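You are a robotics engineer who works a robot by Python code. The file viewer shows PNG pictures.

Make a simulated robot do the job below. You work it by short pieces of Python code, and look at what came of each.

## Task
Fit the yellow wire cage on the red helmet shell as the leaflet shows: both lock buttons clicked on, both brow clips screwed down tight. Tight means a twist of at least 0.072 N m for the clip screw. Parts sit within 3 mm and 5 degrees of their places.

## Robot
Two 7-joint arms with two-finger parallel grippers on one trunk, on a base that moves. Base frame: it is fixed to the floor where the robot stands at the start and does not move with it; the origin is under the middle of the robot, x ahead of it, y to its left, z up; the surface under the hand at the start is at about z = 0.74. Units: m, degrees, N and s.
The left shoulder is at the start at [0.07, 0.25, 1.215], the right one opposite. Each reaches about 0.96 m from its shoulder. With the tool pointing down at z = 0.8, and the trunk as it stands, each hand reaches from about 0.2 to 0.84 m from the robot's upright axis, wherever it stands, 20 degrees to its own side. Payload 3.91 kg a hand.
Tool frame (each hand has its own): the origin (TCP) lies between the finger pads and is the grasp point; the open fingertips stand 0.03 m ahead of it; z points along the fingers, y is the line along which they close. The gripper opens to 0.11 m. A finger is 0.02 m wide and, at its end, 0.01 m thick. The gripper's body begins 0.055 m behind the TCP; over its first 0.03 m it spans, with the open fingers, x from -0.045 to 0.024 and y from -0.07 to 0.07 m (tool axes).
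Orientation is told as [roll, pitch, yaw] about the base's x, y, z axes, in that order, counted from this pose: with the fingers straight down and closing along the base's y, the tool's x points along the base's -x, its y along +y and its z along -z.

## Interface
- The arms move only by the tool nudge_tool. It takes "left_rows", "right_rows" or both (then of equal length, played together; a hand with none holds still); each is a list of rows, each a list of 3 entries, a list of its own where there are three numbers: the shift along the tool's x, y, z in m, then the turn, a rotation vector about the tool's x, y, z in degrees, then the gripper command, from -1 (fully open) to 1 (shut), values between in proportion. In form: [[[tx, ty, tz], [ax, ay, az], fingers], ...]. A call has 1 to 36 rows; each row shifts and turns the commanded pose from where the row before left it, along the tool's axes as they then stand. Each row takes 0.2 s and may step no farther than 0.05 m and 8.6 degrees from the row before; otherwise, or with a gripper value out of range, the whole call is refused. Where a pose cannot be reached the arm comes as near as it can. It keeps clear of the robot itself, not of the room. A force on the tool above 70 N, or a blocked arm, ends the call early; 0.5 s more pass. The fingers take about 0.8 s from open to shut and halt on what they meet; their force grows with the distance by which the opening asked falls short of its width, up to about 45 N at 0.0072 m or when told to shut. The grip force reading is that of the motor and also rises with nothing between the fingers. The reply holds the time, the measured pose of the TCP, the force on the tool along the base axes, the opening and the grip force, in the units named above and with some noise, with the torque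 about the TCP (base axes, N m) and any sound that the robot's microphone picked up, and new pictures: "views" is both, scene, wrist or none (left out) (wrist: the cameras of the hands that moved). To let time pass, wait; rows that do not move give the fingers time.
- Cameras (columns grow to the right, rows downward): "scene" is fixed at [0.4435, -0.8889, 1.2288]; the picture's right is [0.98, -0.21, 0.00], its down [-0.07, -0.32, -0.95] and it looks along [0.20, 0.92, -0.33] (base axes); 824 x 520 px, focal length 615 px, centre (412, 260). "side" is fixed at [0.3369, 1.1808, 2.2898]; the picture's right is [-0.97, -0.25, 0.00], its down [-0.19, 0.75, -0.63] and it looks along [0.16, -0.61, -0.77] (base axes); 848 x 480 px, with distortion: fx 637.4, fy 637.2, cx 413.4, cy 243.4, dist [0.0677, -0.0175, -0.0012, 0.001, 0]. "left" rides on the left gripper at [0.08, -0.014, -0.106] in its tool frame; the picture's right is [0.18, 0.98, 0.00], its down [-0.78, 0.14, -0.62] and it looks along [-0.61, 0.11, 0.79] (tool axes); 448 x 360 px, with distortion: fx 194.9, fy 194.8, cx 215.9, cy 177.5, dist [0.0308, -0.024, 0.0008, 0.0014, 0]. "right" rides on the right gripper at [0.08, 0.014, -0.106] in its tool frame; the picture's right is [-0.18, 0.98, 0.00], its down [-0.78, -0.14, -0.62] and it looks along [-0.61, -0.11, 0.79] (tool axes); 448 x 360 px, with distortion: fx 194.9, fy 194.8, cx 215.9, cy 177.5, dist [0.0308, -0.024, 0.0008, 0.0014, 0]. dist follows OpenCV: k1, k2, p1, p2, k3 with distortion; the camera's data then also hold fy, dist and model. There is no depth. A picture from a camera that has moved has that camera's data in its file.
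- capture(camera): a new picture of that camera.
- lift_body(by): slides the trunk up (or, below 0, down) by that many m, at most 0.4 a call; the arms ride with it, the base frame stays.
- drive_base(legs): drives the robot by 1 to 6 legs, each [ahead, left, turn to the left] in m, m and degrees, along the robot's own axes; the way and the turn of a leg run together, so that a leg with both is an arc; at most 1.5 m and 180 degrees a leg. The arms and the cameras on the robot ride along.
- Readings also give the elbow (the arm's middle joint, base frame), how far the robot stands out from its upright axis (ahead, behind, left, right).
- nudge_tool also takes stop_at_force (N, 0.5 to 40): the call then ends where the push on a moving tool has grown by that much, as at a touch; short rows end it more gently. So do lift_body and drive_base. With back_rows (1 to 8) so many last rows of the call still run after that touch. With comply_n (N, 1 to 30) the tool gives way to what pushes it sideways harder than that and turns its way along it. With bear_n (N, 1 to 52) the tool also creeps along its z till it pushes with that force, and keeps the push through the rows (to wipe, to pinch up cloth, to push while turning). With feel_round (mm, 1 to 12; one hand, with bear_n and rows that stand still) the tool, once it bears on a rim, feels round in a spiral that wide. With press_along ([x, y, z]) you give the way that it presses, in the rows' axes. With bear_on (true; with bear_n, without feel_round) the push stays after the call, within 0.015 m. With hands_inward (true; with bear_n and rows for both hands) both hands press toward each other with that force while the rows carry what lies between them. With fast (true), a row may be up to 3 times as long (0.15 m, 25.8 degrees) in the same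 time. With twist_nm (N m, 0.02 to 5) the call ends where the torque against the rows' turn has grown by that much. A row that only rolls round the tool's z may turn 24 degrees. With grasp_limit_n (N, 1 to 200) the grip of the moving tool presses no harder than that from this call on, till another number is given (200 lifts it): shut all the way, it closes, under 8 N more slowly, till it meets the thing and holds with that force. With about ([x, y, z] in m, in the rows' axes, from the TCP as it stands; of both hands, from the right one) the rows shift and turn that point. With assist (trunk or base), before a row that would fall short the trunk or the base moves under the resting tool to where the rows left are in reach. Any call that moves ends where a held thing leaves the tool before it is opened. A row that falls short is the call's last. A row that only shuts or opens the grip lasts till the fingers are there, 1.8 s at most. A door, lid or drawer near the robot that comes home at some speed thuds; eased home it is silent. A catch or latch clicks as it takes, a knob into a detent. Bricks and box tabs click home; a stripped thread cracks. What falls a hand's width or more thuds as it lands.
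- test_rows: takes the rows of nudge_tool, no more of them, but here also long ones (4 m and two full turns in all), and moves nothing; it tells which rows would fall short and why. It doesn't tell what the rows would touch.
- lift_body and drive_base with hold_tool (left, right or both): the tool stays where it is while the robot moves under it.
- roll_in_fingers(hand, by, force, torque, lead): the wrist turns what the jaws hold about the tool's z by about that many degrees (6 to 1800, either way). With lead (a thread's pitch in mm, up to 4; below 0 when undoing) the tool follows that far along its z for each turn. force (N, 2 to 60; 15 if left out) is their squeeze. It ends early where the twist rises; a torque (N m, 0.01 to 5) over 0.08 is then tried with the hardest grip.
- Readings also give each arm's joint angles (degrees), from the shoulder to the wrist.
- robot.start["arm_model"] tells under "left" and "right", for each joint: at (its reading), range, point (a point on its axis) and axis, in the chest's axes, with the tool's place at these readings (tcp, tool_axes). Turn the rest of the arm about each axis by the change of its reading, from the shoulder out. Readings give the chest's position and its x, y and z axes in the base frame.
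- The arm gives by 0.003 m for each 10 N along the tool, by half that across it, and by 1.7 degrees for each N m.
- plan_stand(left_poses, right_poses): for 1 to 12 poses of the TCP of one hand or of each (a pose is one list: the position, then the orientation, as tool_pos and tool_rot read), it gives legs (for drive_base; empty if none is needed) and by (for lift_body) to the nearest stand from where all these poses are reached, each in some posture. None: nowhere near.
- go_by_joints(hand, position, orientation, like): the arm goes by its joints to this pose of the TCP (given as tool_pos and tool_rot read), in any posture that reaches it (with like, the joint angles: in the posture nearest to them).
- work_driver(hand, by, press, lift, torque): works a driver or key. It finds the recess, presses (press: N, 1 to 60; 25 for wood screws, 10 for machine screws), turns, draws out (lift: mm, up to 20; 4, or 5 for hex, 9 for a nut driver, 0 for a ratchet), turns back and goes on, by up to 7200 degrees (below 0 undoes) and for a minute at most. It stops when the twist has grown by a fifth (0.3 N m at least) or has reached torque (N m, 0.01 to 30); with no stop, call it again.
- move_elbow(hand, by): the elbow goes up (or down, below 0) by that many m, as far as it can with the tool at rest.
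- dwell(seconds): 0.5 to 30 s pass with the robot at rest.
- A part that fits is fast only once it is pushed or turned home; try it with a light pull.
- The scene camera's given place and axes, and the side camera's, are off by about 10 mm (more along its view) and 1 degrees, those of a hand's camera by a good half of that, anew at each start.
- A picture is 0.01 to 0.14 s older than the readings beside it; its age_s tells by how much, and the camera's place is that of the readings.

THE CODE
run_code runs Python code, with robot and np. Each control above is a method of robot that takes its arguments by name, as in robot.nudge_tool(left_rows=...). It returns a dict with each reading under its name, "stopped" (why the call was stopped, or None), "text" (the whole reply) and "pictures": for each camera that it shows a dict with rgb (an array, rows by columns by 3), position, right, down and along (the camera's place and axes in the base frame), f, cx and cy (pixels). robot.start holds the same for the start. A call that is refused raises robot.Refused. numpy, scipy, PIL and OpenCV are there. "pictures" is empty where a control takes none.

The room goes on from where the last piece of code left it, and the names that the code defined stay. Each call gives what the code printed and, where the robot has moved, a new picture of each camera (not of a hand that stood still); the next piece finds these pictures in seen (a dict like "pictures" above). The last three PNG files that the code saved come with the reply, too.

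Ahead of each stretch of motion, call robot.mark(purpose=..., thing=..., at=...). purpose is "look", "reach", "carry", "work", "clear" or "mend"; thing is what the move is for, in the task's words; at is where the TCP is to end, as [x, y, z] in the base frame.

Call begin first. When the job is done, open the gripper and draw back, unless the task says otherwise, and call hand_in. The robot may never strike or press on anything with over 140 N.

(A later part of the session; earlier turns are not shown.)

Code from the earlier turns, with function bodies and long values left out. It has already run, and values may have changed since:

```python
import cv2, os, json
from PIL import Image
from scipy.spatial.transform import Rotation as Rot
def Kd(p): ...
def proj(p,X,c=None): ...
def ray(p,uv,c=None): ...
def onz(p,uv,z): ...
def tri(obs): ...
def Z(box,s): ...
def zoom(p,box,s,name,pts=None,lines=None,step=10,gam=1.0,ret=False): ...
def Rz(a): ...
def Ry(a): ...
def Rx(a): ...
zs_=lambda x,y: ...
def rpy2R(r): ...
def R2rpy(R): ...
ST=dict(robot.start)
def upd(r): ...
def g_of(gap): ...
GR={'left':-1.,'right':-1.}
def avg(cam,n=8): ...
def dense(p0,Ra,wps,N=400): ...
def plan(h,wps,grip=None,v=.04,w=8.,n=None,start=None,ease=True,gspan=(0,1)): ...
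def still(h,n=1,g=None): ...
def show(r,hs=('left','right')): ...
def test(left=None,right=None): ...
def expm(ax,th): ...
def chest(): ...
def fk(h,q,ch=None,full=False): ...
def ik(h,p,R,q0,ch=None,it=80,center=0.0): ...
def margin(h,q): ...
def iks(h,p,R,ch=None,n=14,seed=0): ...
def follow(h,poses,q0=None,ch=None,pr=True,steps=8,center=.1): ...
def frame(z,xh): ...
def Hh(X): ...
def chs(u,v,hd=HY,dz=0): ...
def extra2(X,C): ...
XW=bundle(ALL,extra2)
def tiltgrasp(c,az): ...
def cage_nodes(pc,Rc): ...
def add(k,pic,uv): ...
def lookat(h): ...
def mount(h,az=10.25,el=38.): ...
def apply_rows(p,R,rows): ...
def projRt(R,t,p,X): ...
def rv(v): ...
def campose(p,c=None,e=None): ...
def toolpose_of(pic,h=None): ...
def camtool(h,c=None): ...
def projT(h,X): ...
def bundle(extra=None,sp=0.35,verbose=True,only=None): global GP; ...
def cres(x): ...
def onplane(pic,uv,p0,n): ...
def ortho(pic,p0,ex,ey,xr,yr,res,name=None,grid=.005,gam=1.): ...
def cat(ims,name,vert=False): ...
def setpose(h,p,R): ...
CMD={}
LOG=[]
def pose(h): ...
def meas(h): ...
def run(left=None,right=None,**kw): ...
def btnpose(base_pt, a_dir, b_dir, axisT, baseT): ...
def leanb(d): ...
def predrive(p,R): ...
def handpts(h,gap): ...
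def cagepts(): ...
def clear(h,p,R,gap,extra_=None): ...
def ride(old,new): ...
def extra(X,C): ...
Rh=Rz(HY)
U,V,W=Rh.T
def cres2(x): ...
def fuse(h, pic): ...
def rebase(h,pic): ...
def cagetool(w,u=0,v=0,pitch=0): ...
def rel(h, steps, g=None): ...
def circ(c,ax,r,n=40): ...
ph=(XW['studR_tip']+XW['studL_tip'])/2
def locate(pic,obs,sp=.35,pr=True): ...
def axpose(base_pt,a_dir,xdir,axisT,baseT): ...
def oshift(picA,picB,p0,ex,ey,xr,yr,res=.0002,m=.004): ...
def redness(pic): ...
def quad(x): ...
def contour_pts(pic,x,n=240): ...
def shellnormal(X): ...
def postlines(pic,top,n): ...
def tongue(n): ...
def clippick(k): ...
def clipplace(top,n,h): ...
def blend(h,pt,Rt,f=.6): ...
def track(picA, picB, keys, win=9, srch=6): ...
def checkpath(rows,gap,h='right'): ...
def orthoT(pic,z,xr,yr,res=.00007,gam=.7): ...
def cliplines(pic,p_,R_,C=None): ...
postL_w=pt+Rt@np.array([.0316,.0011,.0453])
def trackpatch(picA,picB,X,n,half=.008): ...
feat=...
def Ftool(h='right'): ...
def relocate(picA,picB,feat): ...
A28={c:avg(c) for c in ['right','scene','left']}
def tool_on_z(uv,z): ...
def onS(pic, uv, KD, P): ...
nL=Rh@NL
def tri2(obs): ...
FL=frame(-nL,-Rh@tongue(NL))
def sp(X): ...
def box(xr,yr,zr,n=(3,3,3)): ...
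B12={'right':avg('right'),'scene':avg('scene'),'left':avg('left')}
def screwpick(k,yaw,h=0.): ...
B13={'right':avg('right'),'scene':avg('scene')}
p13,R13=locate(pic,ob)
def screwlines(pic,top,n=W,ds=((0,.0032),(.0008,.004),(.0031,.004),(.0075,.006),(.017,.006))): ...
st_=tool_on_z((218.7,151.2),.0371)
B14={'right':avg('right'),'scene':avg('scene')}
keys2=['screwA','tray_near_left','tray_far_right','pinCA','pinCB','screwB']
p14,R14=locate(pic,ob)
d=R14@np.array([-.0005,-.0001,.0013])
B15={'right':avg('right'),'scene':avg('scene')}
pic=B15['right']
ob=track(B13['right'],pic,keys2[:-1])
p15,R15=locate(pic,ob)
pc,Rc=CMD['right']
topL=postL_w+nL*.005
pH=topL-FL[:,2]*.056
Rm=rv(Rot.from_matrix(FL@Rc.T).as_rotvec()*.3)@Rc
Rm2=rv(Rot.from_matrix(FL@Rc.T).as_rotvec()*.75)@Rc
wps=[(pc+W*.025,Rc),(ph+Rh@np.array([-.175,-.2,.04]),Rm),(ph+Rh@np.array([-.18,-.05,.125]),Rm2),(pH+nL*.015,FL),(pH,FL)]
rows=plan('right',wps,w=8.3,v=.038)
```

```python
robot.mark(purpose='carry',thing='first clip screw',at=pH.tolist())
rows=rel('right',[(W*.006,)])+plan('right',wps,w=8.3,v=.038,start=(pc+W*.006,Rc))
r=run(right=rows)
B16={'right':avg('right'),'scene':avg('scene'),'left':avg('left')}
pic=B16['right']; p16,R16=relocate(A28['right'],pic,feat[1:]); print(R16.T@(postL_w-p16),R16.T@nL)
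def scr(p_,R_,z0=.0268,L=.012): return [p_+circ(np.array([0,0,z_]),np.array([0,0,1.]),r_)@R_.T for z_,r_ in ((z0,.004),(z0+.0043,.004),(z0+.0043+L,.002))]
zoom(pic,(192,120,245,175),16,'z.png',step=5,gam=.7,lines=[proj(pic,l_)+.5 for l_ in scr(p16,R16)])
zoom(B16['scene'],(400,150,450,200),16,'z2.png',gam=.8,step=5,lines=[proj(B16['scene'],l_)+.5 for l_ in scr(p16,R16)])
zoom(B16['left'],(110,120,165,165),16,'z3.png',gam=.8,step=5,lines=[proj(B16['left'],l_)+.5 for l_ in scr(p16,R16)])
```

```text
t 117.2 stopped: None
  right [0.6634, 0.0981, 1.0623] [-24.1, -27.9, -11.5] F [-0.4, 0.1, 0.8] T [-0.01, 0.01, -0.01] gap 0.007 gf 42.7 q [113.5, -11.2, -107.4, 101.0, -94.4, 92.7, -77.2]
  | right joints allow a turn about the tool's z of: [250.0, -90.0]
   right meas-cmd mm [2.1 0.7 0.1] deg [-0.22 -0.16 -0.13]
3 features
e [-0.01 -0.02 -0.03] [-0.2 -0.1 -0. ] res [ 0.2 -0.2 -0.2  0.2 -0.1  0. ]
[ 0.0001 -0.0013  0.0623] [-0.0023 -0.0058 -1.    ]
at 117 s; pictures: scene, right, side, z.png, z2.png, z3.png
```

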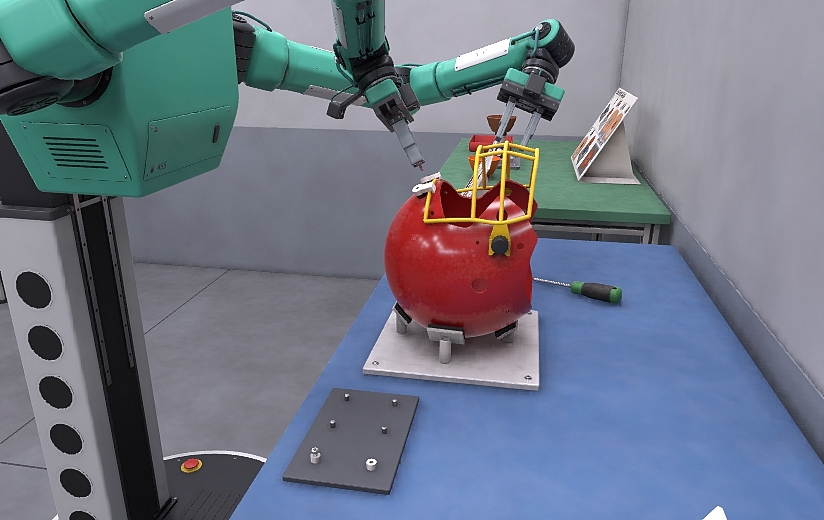

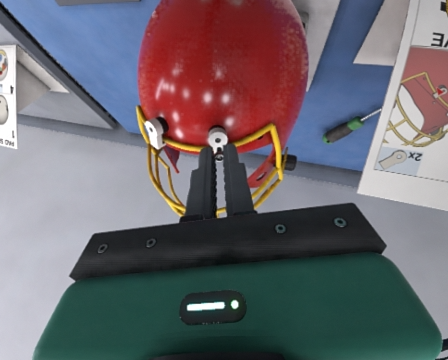

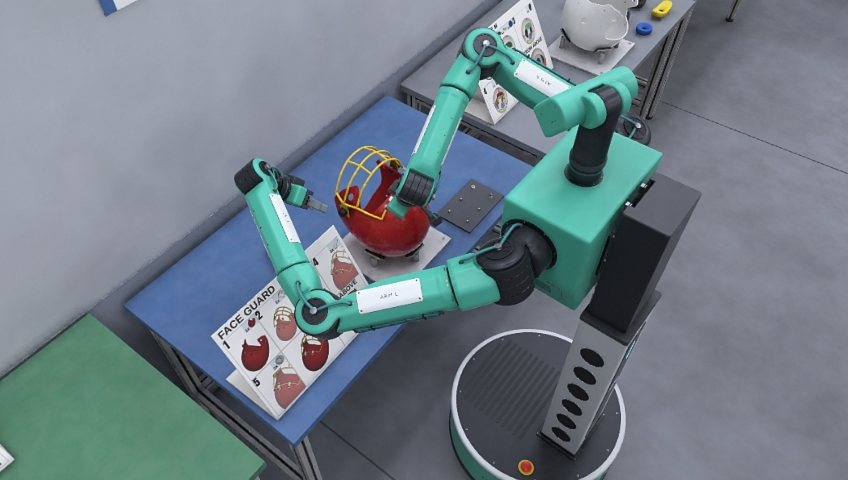

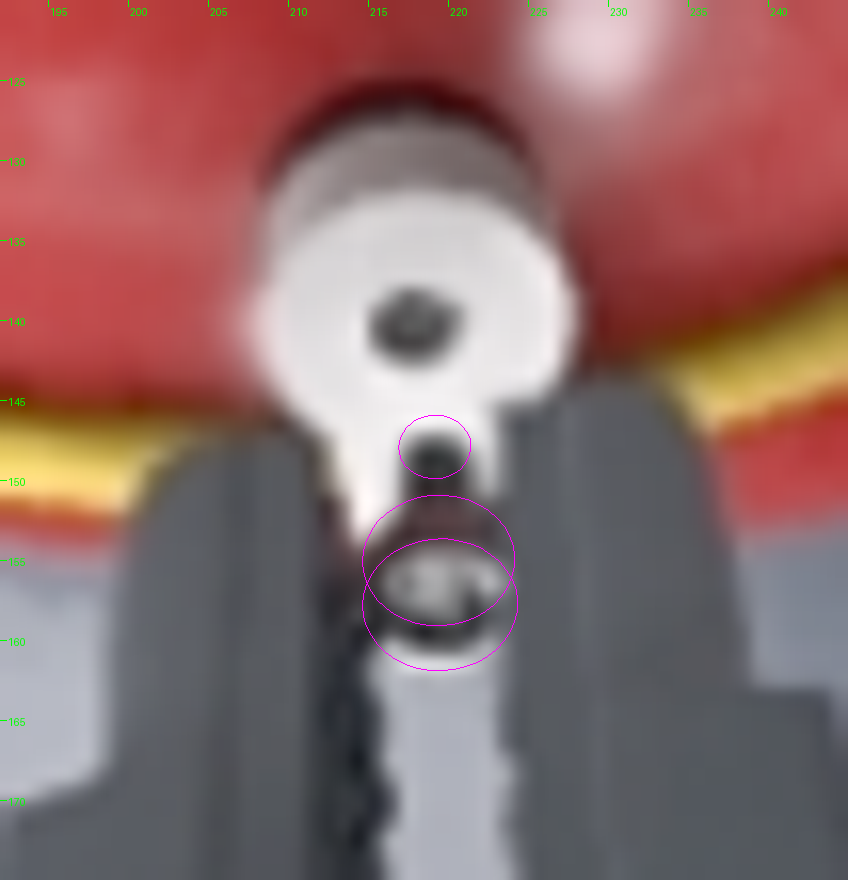

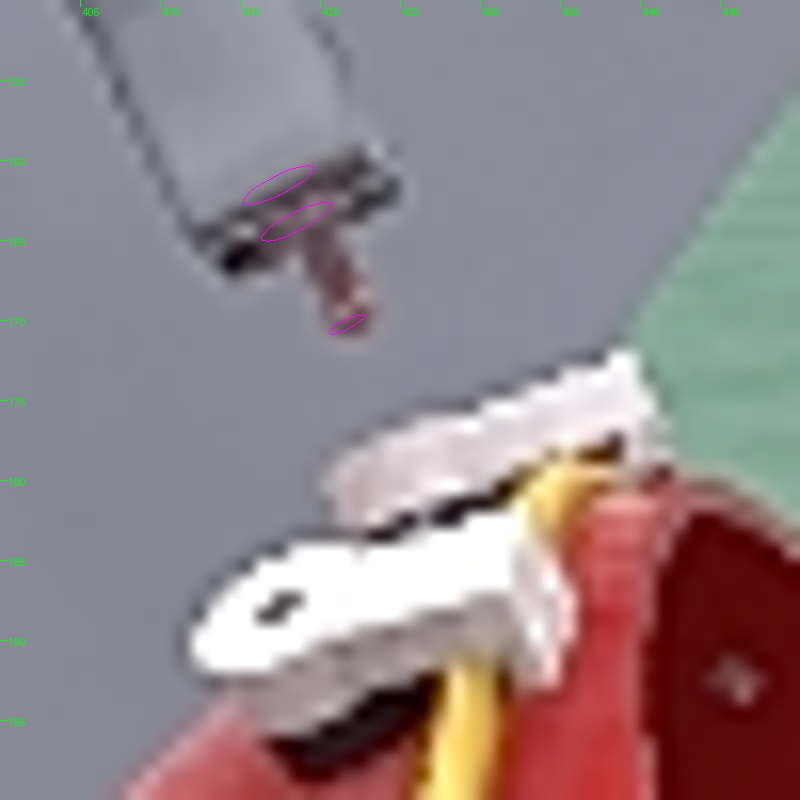

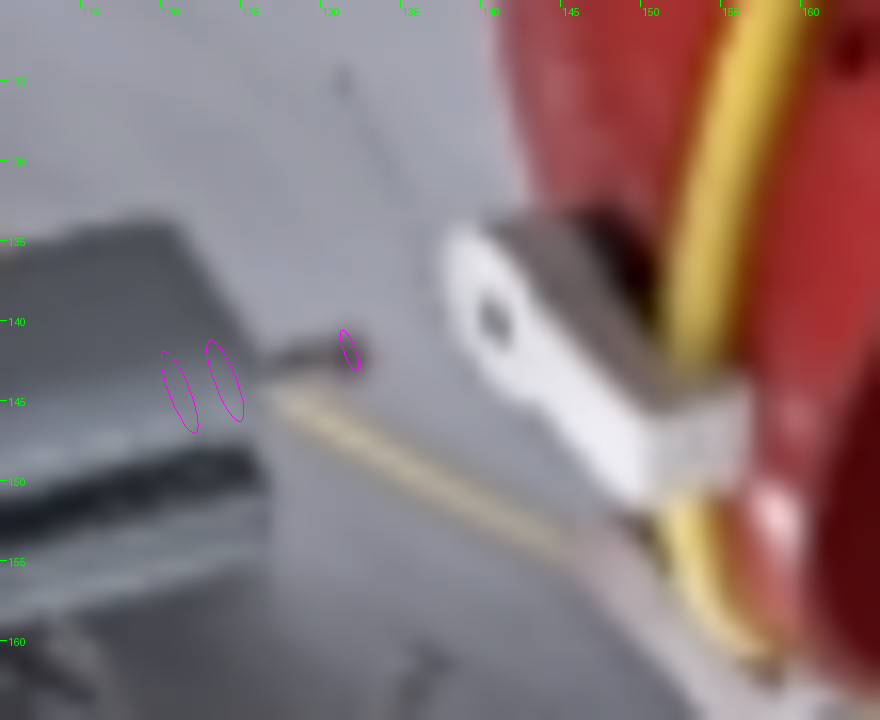

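```python
hl=tool_on_z((217.8,140.4),.0575); print('clip hole in tool',hl)
Xh_,res=tri2([(B16['right'],(217.8,140.4)),(B16['left'],(140.9,140.1))]); print(R16.T@(Xh_-p16),res)
tipT=np.array([-.0005,0,.0433])
pt_=R16.T@(postL_w-p16)
aim=np.array([(hl[0]+pt_[0])/2,(hl[1]+pt_[1])/2,hl[2]])
holeL=p16+R16@hl
d=R16@(aim-tipT-[0,0,.003]); print(R16.T@d)
robot.mark(purpose='carry',thing='first clip screw',at=(p16+d).tolist())
dz=R16[:,2]*(d@R16[:,2]); dl=d-dz
rows=rel('right',[(dl*.6+dz*.35,),(dl*.4+dz*.45,),(dz*.2,)])
r=run(right=rows)
B17={'right':avg('right'),'scene':avg('scene'),'left':avg('left')}
pic=B17['right']; p17,R17=relocate(B16['right'],pic,feat[1:]); print(R17.T@(postL_w-p17),R17.T@(holeL-p17))
ims=[zoom(pic,(200,128,238,168),16,None,step=5,gam=.7,ret=True),zoom(B17['scene'],(405,158,437,190),20,None,gam=.8,step=5,ret=True),zoom(B17['left'],(122,125,154,157),20,None,gam=.8,step=5,ret=True)]
cat(ims,'z.png')
```

```text
clip hole in tool [ 0.0001 -0.0011  0.0575]
[-0.     -0.0011  0.0578] [ 0.0116 -0.0157 -0.0045  0.0332]
[ 0.0006 -0.0012  0.0112]
t 118.0 stopped: None
  right [0.664, 0.0908, 1.0533] [-24.1, -27.9, -11.5] F [0.5, 0.1, 0.4] T [0.0, 0.01, 0.0] gap 0.007 gf 42.3 q [112.8, -10.7, -108.4, 101.4, -95.3, 92.0, -77.1]
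  | right joints allow a turn about the tool's z of: [250.0, -90.0]
   right meas-cmd mm [-0.1 -0.2  0. ] deg [-0.22 -0.16 -0.13]
4 features
e [ 0.05 -0.02 -0.15] [-1.8 -0.5  0. ] res [ 0.  -0.1 -0.1  0.4  0.   0.1 -0.3 -1. ]
[-0.0008  0.0007  0.0501] [-0.0007  0.001   0.0453]
at 118 s; pictures: scene, right, side, z.png
```

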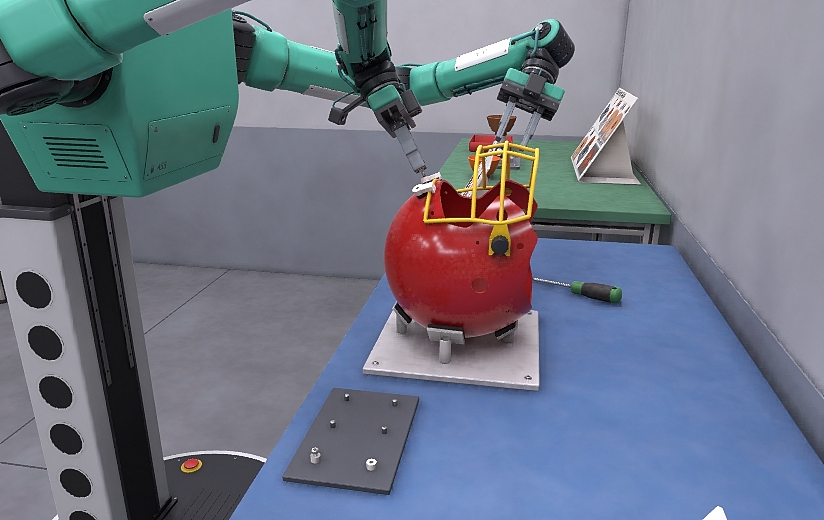

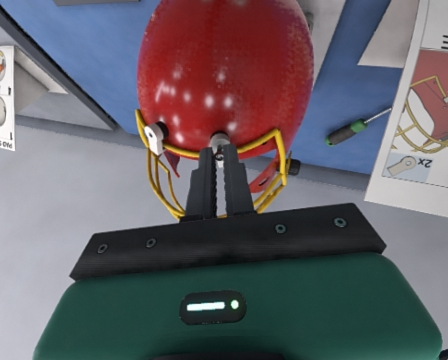

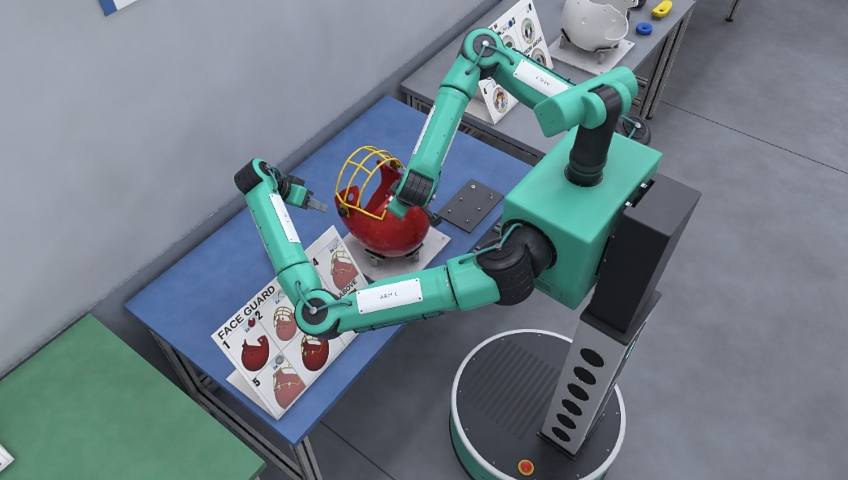

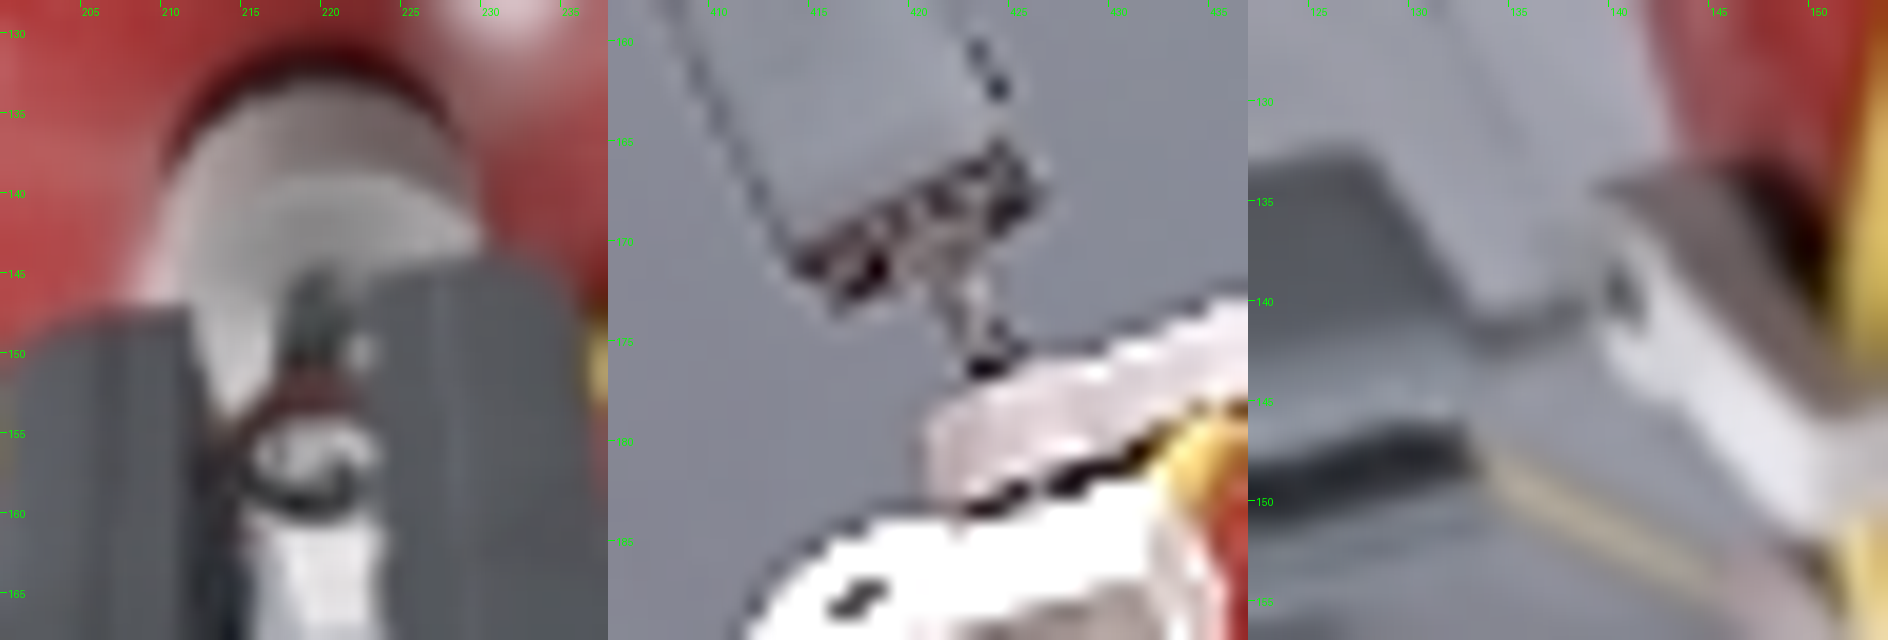

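```python
z_=CMD['right'][1][:,2]
robot.mark(purpose='carry',thing='first clip screw',at=(p17+z_*.008).tolist())
rows=rel('right',[(R17@np.array([-.0002,.0007,.0005]),)]+[(z_*.0013,)]*9)
r=run(right=rows,stop_at_force=4)
print(Ftool())
B18={'right':avg('right'),'scene':avg('scene'),'left':avg('left')}
pic=B18['right']; p18,R18=relocate(B16['right'],pic,feat[1:]); print(R18.T@(postL_w-p18),R18.T@(holeL-p18))
def views(B,name='z.png',sb=(405,160,441,192),lb=(124,125,160,157)):
    cat([zoom(B['right'],(198,125,242,168),15,None,step=5,gam=.7,ret=True),zoom(B['scene'],sb,20,None,gam=.8,step=5,ret=True),zoom(B['left'],lb,20,None,gam=.8,step=5,ret=True)],name)
views(B18)
```

```text
t 119.7 stopped: stopped in row 6 (right hand): the force on the tool changed by as much as was asked; the commanded pose now lies on the row's line, as far along as the tool got
  right [0.6669, 0.0895, 1.051] [-24.2, -27.9, -11.5] F [-0.1, 1.4, 2.1] T [-0.01, 0.0, 0.0] gap 0.007 gf 42.1 q [112.6, -10.5, -108.7, 101.3, -95.6, 91.8, -77.3]
  | right joints allow a turn about the tool's z of: [250.0, -90.0]
  | stopped in row 6 (right hand): the force on the tool changed by as much as was asked; the commanded pose now lies on the row's line, as far along as the tool got
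   right meas-cmd mm [-1.7  3.8  7.7] deg [-0.3  -0.14 -0.18]
   (cmd reset)
(array([-0.6494,  0.4   , -2.408 ]), array([ 0.0087, -0.0037, -0.0034]))
4 features
e [ 0.07 -0.06 -0.13] [-0.8 -0.4  0.4] res [ 0.  -0.  -0.2  0.4  0.1  0.3 -0.2 -1.5]
[-0.0003  0.0012  0.047 ] [-0.0003  0.0014  0.0422]
at 120 s; pictures: scene, side
```

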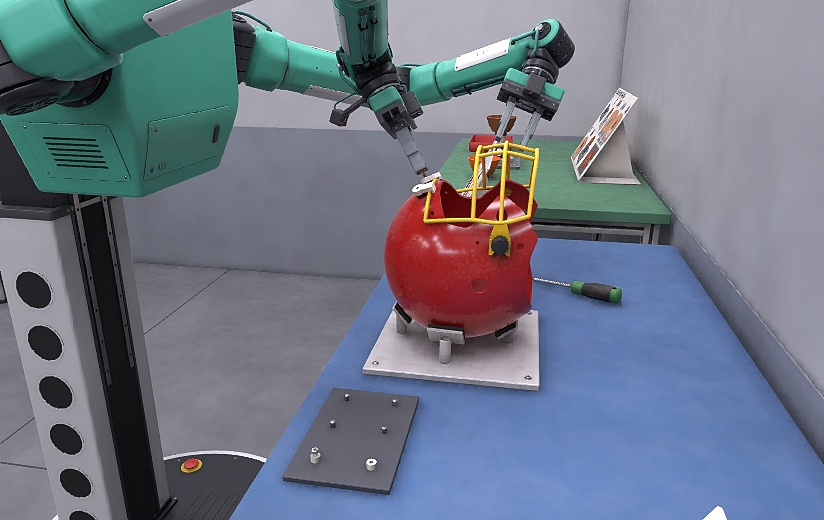

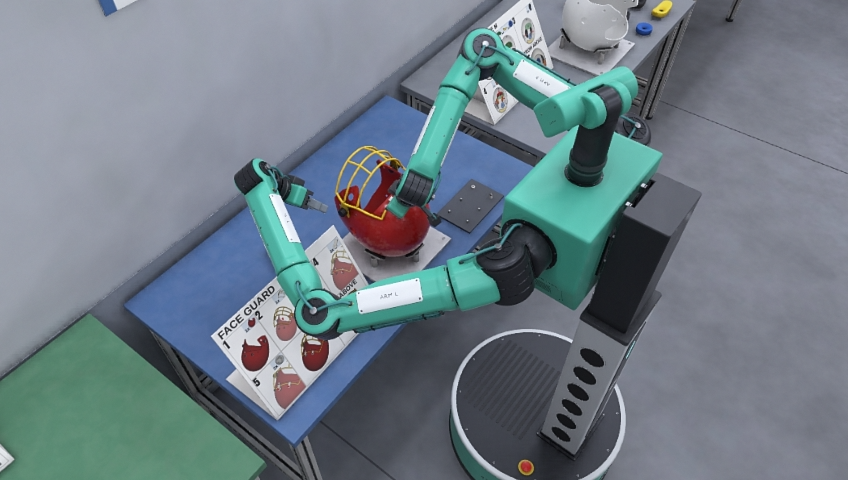

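```python
views(B18,'v18.png')
import os; print(os.path.exists('v18.png'))
print(meas('right')[0]-p18, (p18-p17)@R17)
```

```text
True
[ 0.0017 -0.0005  0.    ] [-0.0005 -0.0003  0.003 ]
at 120 s; pictures: none, as the robot has not moved
```

View /tmp/v18.png

```text
The path /tmp/v18.png does not exist. Please provide a valid path.
```

```python
print(os.path.abspath('v18.png'))
Image.open('v18.png').save('z.png')
```

```text
/workdir/runs/start0/v18.png
at 120 s; pictures: none, as the robot has not moved
```

```python
def views(B,name='z.png',sb=(405,160,441,192),lb=(124,125,160,157)):
    cat([zoom(B['right'],(198,125,242,168),13,None,step=5,gam=.7,ret=True),zoom(B['scene'],sb,17.5,None,gam=.8,step=5,ret=True),zoom(B['left'],lb,17.5,None,gam=.8,step=5,ret=True)],name)
views(B18)
```

```text
at 120 s; pictures: z.png
```

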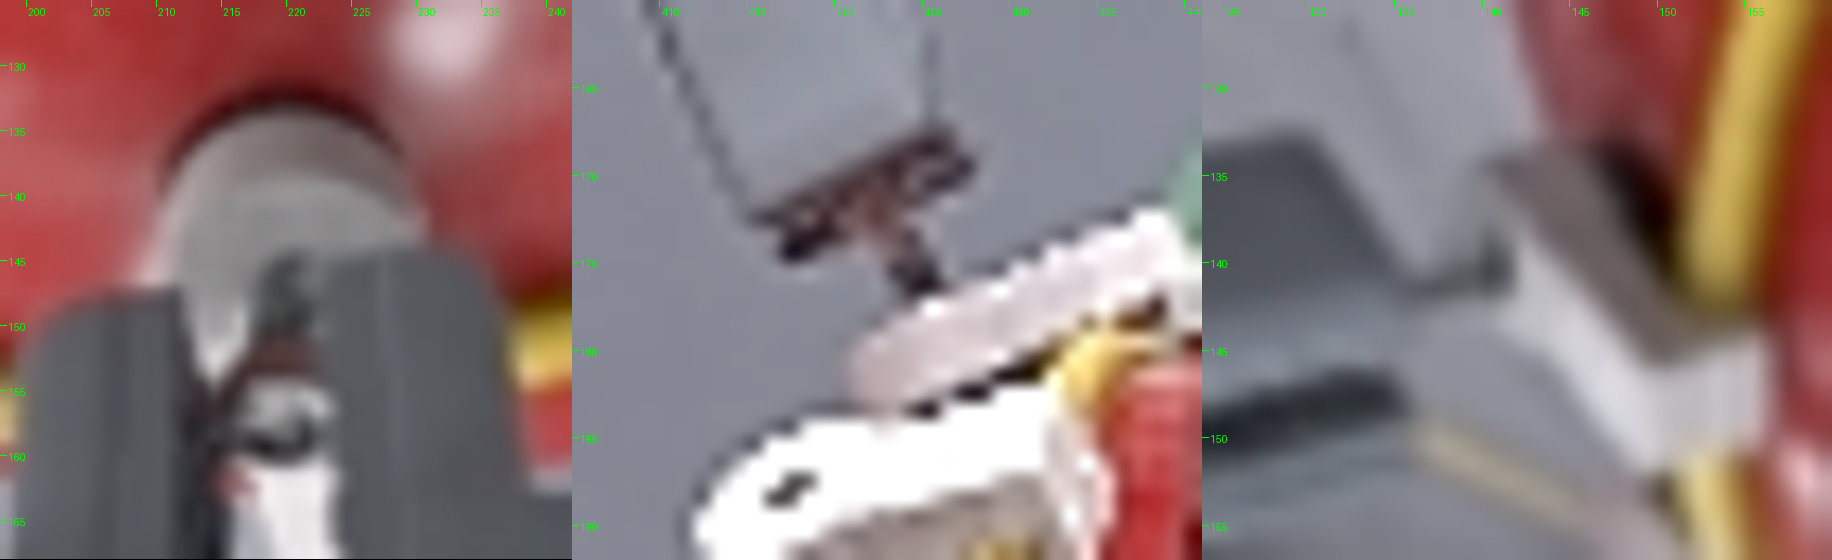

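```python
robot.mark(purpose='carry',thing='first clip screw',at=(p18+R18@np.array([.0002,.0013,-.001])).tolist())
rows=rel('right',[(R18@np.array([0,.0004,-.0016]),),(R18@np.array([.0002,.0009,0]),)])
r=run(right=rows); print(Ftool())
B19={'right':avg('right'),'scene':avg('scene'),'left':avg('left')}
pic=B19['right']; p19,R19=relocate(B16['right'],pic,feat[1:]); print(R19.T@(postL_w-p19),R19.T@(holeL-p19))
views(B19)
```

```text
t 121.1 stopped: None
  right [0.666, 0.0918, 1.0514] [-24.2, -27.9, -11.5] F [0.5, 0.0, -0.1] T [0.02, 0.0, 0.01] gap 0.007 gf 42.0 q [112.6, -10.9, -108.6, 101.1, -95.5, 91.9, -77.2]
  | right joints allow a turn about the tool's z of: [250.0, -90.0]
   right meas-cmd mm [-0.7  0.4 -0.3] deg [0. 0. 0.]
(array([-0.3862,  0.2211,  0.2489]), array([-0.022 ,  0.0038, -0.0013]))
4 features
e [ 0.1  -0.06 -0.05] [-0.3  0.4  0.2] res [ 0.  -0.  -0.   0.4  0.1  0.3 -0.1 -1.6]
[-0.0006 -0.0009  0.0486] [-0.0006 -0.0006  0.0438]
at 121 s; pictures: scene, side, z.png
```

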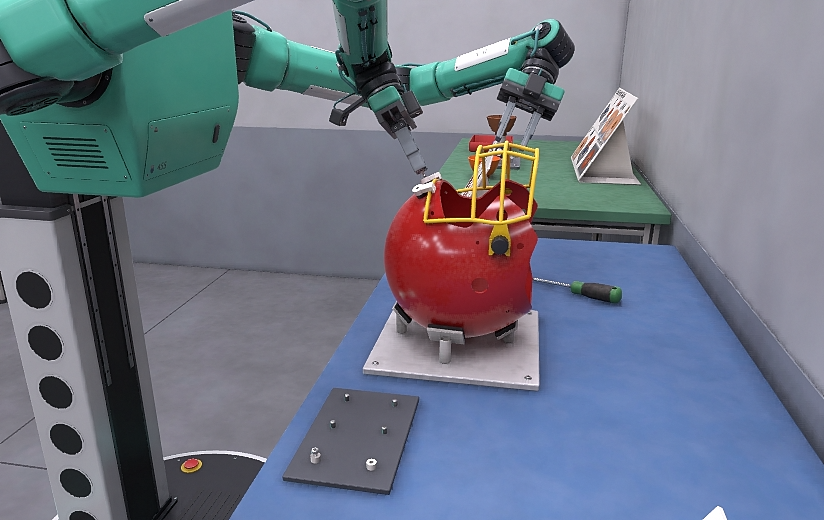

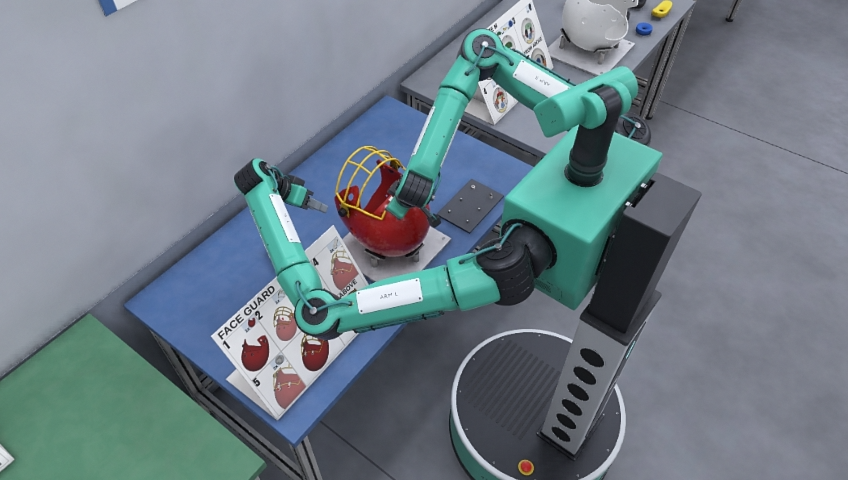

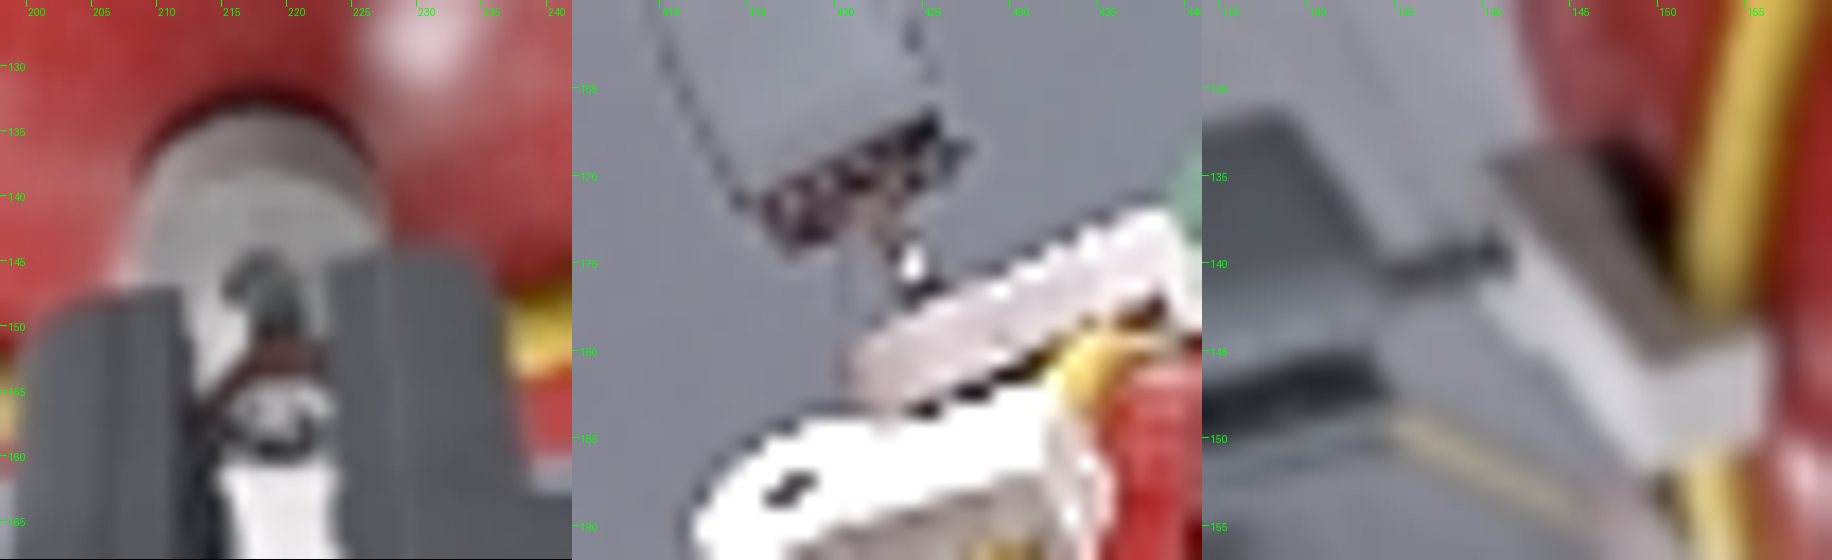

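```python
z_=CMD['right'][1][:,2]
robot.mark(purpose='carry',thing='first clip screw',at=(p19+z_*.006).tolist())
rows=rel('right',[(R19@np.array([.0003,-.0001,.0008]),)]+[(z_*.0011,)]*9)
r=run(right=rows,stop_at_force=4); print(Ftool())
B20={'right':avg('right'),'scene':avg('scene'),'left':avg('left')}
pic=B20['right']; p20,R20=relocate(B16['right'],pic,feat[1:4]); print(R20.T@(postL_w-p20),R20.T@(holeL-p20))
views(B20)
```

```text
t 123.8 stopped: stopped in row 10 (right hand): the force on the tool changed by as much as was asked; the commanded pose now lies on the row's line, as far along as the tool got
  right [0.6691, 0.0856, 1.0435] [-24.2, -27.9, -11.6] F [1.3, -2.7, 1.0] T [0.02, 0.01, 0.01] gap 0.007 gf 42.0 q [111.9, -10.6, -109.6, 101.0, -96.3, 91.3, -77.2]
  | right joints allow a turn about the tool's z of: [250.0, -90.0]
  | stopped in row 10 (right hand): the force on the tool changed by as much as was asked; the commanded pose now lies on the row's line, as far along as the tool got
   right meas-cmd mm [-0.9 -0.6  0.5] deg [-0.   0.  -0.1]
   (cmd reset)
(array([-2.0732, -2.1879,  0.9462]), array([-0.0202,  0.0124, -0.0062]))
3 features
e [-0.02  0.   -0.04] [-0.5 -0.6  0.1] res [ 0.  -0.2 -0.1 -0.4 -0.1  0.7]
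[0.     0.0001 0.0377] [0.0001 0.0004 0.0328]
at 124 s; pictures: scene, right, side, z.png
```

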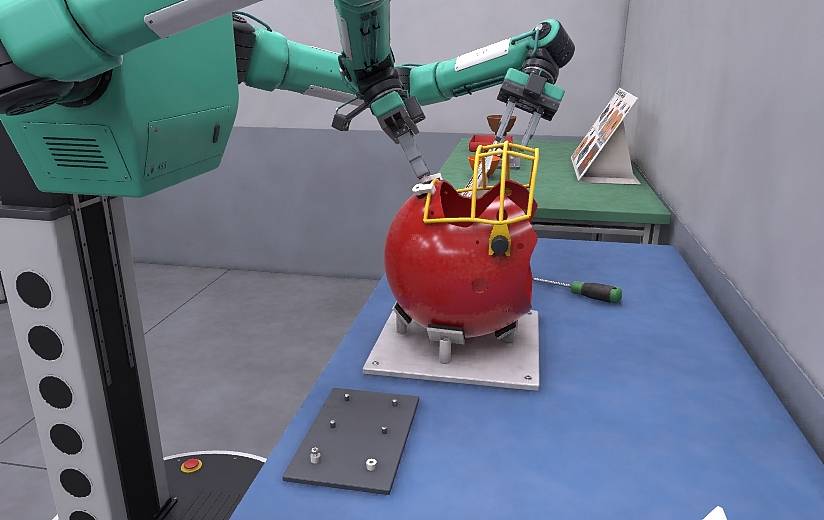

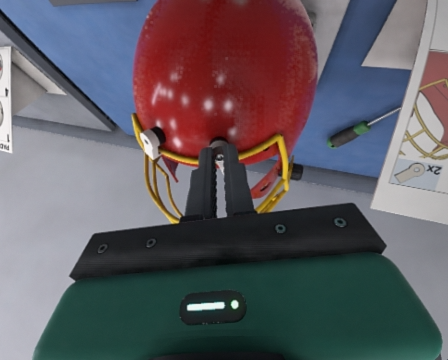

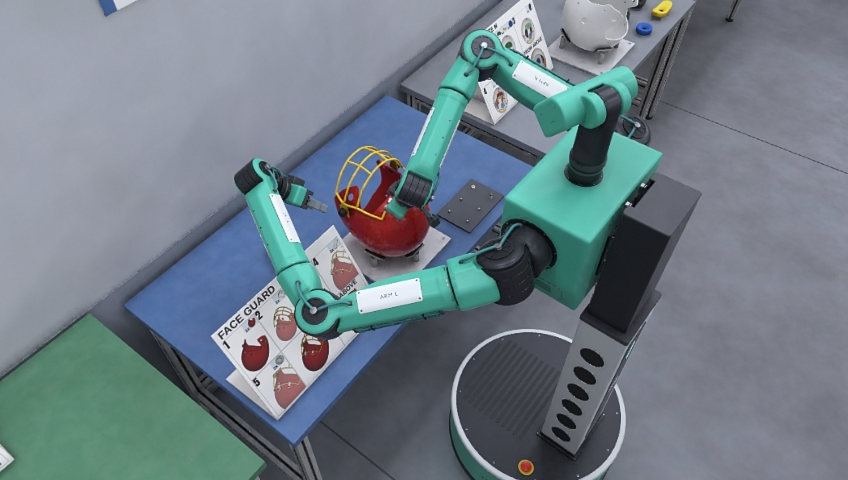

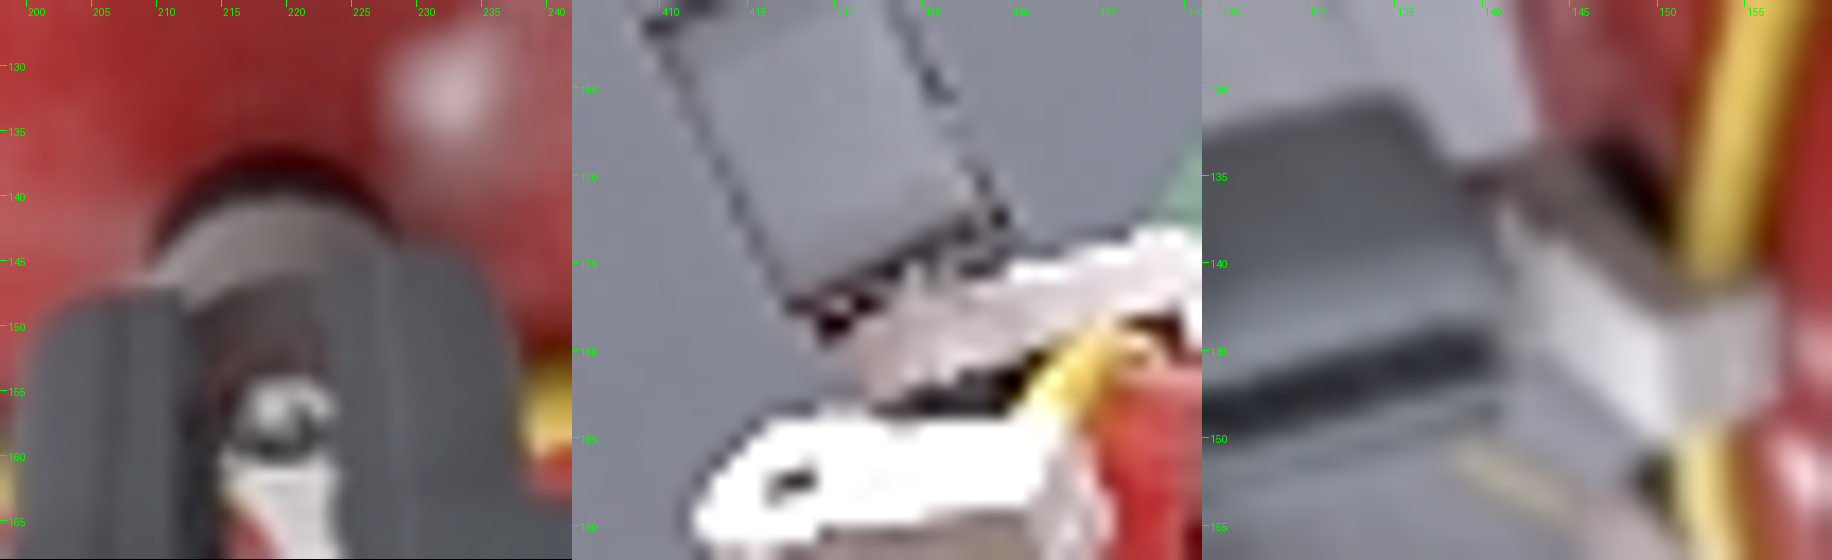

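```python
def shift2(a,b,bx):
    A_=cv2.cvtColor(a['rgb'],cv2.COLOR_RGB2GRAY).astype(np.float32); B_=cv2.cvtColor(b['rgb'],cv2.COLOR_RGB2GRAY).astype(np.float32)
    x0,y0,x1,y1=bx; Wm=np.array([[1,0,x0],[0,1,y0]],np.float32)
    cc,Wm=cv2.findTransformECC(A_[y0:y1,x0:x1],B_,Wm,cv2.MOTION_TRANSLATION,(3,50,1e-5),None,1); return np.round(Wm[:,2]-[x0,y0],2)
for nm,bx in (('button',(485,230,515,260)),('chin',(490,135,545,165)),('corner',(418,210,445,230)),('shell',(380,240,400,290))):
    print(nm,[shift2(B12['scene'],B['scene'],bx) for B in (B16,B18,B19,B20)])
def FT(n=12,h='right'):
    Fs=[];Ts=[];Ps=[]
    for i in range(n):
        r=robot.capture(camera=h); Fs.append(r[h+'_force']); Ts.append(r[h+'_ft_torque']); Ps.append(r[h+'_tool_pos'])
    R_=meas(h)[1]; Fs=np.array(Fs)@R_; Ts=np.array(Ts)@R_
    print('F',Fs.mean(0).round(2),'+-',Fs.std(0).round(2),'T',Ts.mean(0).round(3),'+-',Ts.std(0).round(3),'pos sd',np.std(Ps,0).round(4)); return Fs.mean(0),Ts.mean(0)
try: FT()
except Exception as ex: print(ex, list(robot.capture(camera='right').keys()))
cat([zoom(B['right'],(125,100,305,200),5,None,gam=.7,ret=True) for B in (B19,B20)],'z.png')
cat([zoom(B['scene'],(405,160,450,205),14,None,gam=.8,ret=True) for B in (B18,B19,B20)],'z2.png')
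```

```text
button [array([-0.,  0.]), array([-0.01,  0.03]), array([0., 0.]), array([-0.01, -0.2 ])]
chin [array([0.  , 0.04]), array([0.01, 0.05]), array([-0.  ,  0.05]), array([-0.09, -0.07])]
corner [array([ 0.08, -0.02]), array([0.09, 0.02]), array([0.07, 0.05]), array([-0.01, -0.17])]
shell [array([ 0.06, -0.04]), array([ 0.06, -0.02]), array([ 0.06, -0.08]), array([ 0.07, -0.04])]
'right_force' ['stopped', 'text', 'taken', 'pictures']
at 124 s; pictures: z.png, z2.png
```

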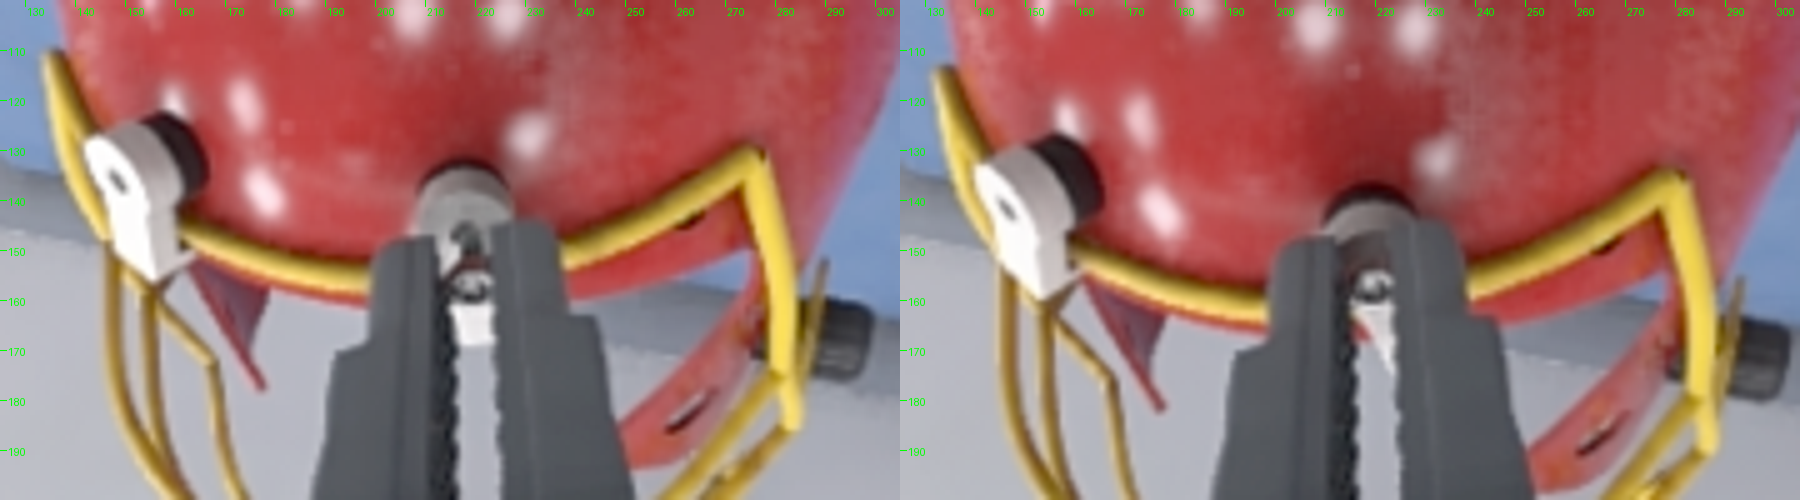

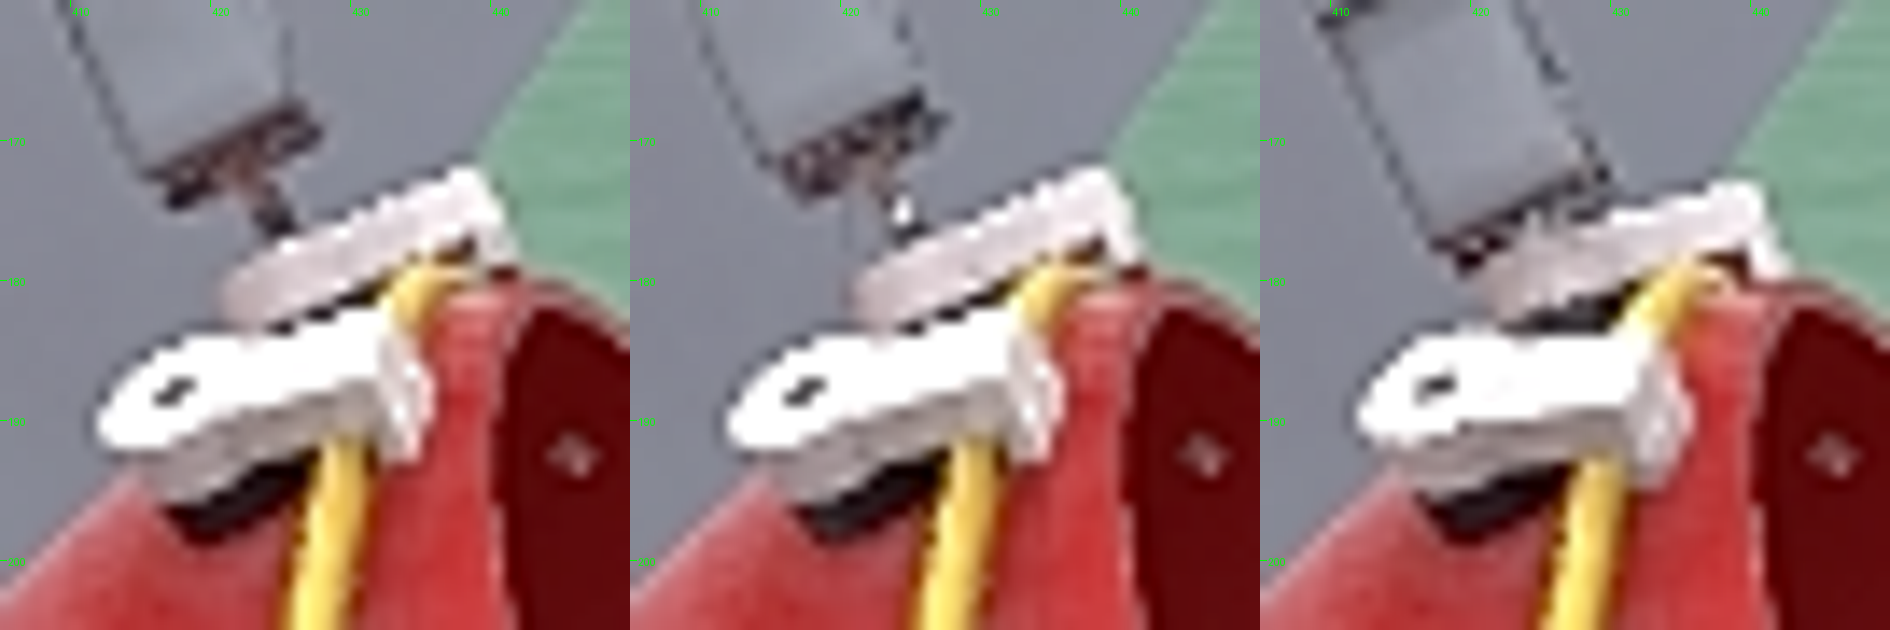

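```python
robot.mark(purpose='work',thing='first clip screw',at=(p20+R20[:,2]*.002).tolist())
def roll(**kw):
    r=upd(robot.roll_in_fingers(hand='right',**kw)); show(r,['right']); LOG.append(r['text'])
    CMD['right']=meas('right'); GR['right']=g_of(ST['right_finger_gap']); print(Ftool()); return r
r=roll(by=360,force=15,lead=.7,torque=.04)
B21={'right':avg('right'),'scene':avg('scene'),'left':avg('left')}
pic=B21['right']; p21,R21=toolpose_of(pic); print(R21.T@(postL_w-p21),np.degrees(Rot.from_matrix(FL.T@R21).as_rotvec()))
views(B21)
```

```text
t 140.2 stopped: None
  right [0.6706, 0.0852, 1.0429] [24.0, 27.7, 168.5] F [-0.7, -0.5, 0.3] T [0.05, -0.01, 0.0] gap 0.0141 gf 0.1 q [101.1, -7.3, -101.0, 101.0, -105.6, 102.8, 99.9]
  | fingers rolled: 360.0
  | strokes: 3
(array([-0.3796,  0.794 , -0.2356]), array([ 0.0451, -0.0098,  0.0216]))
[-0.0003 -0.0002  0.0376] [  0.1803  -0.1058 179.9777]
at 140 s; pictures: scene, right, side, z.png
```

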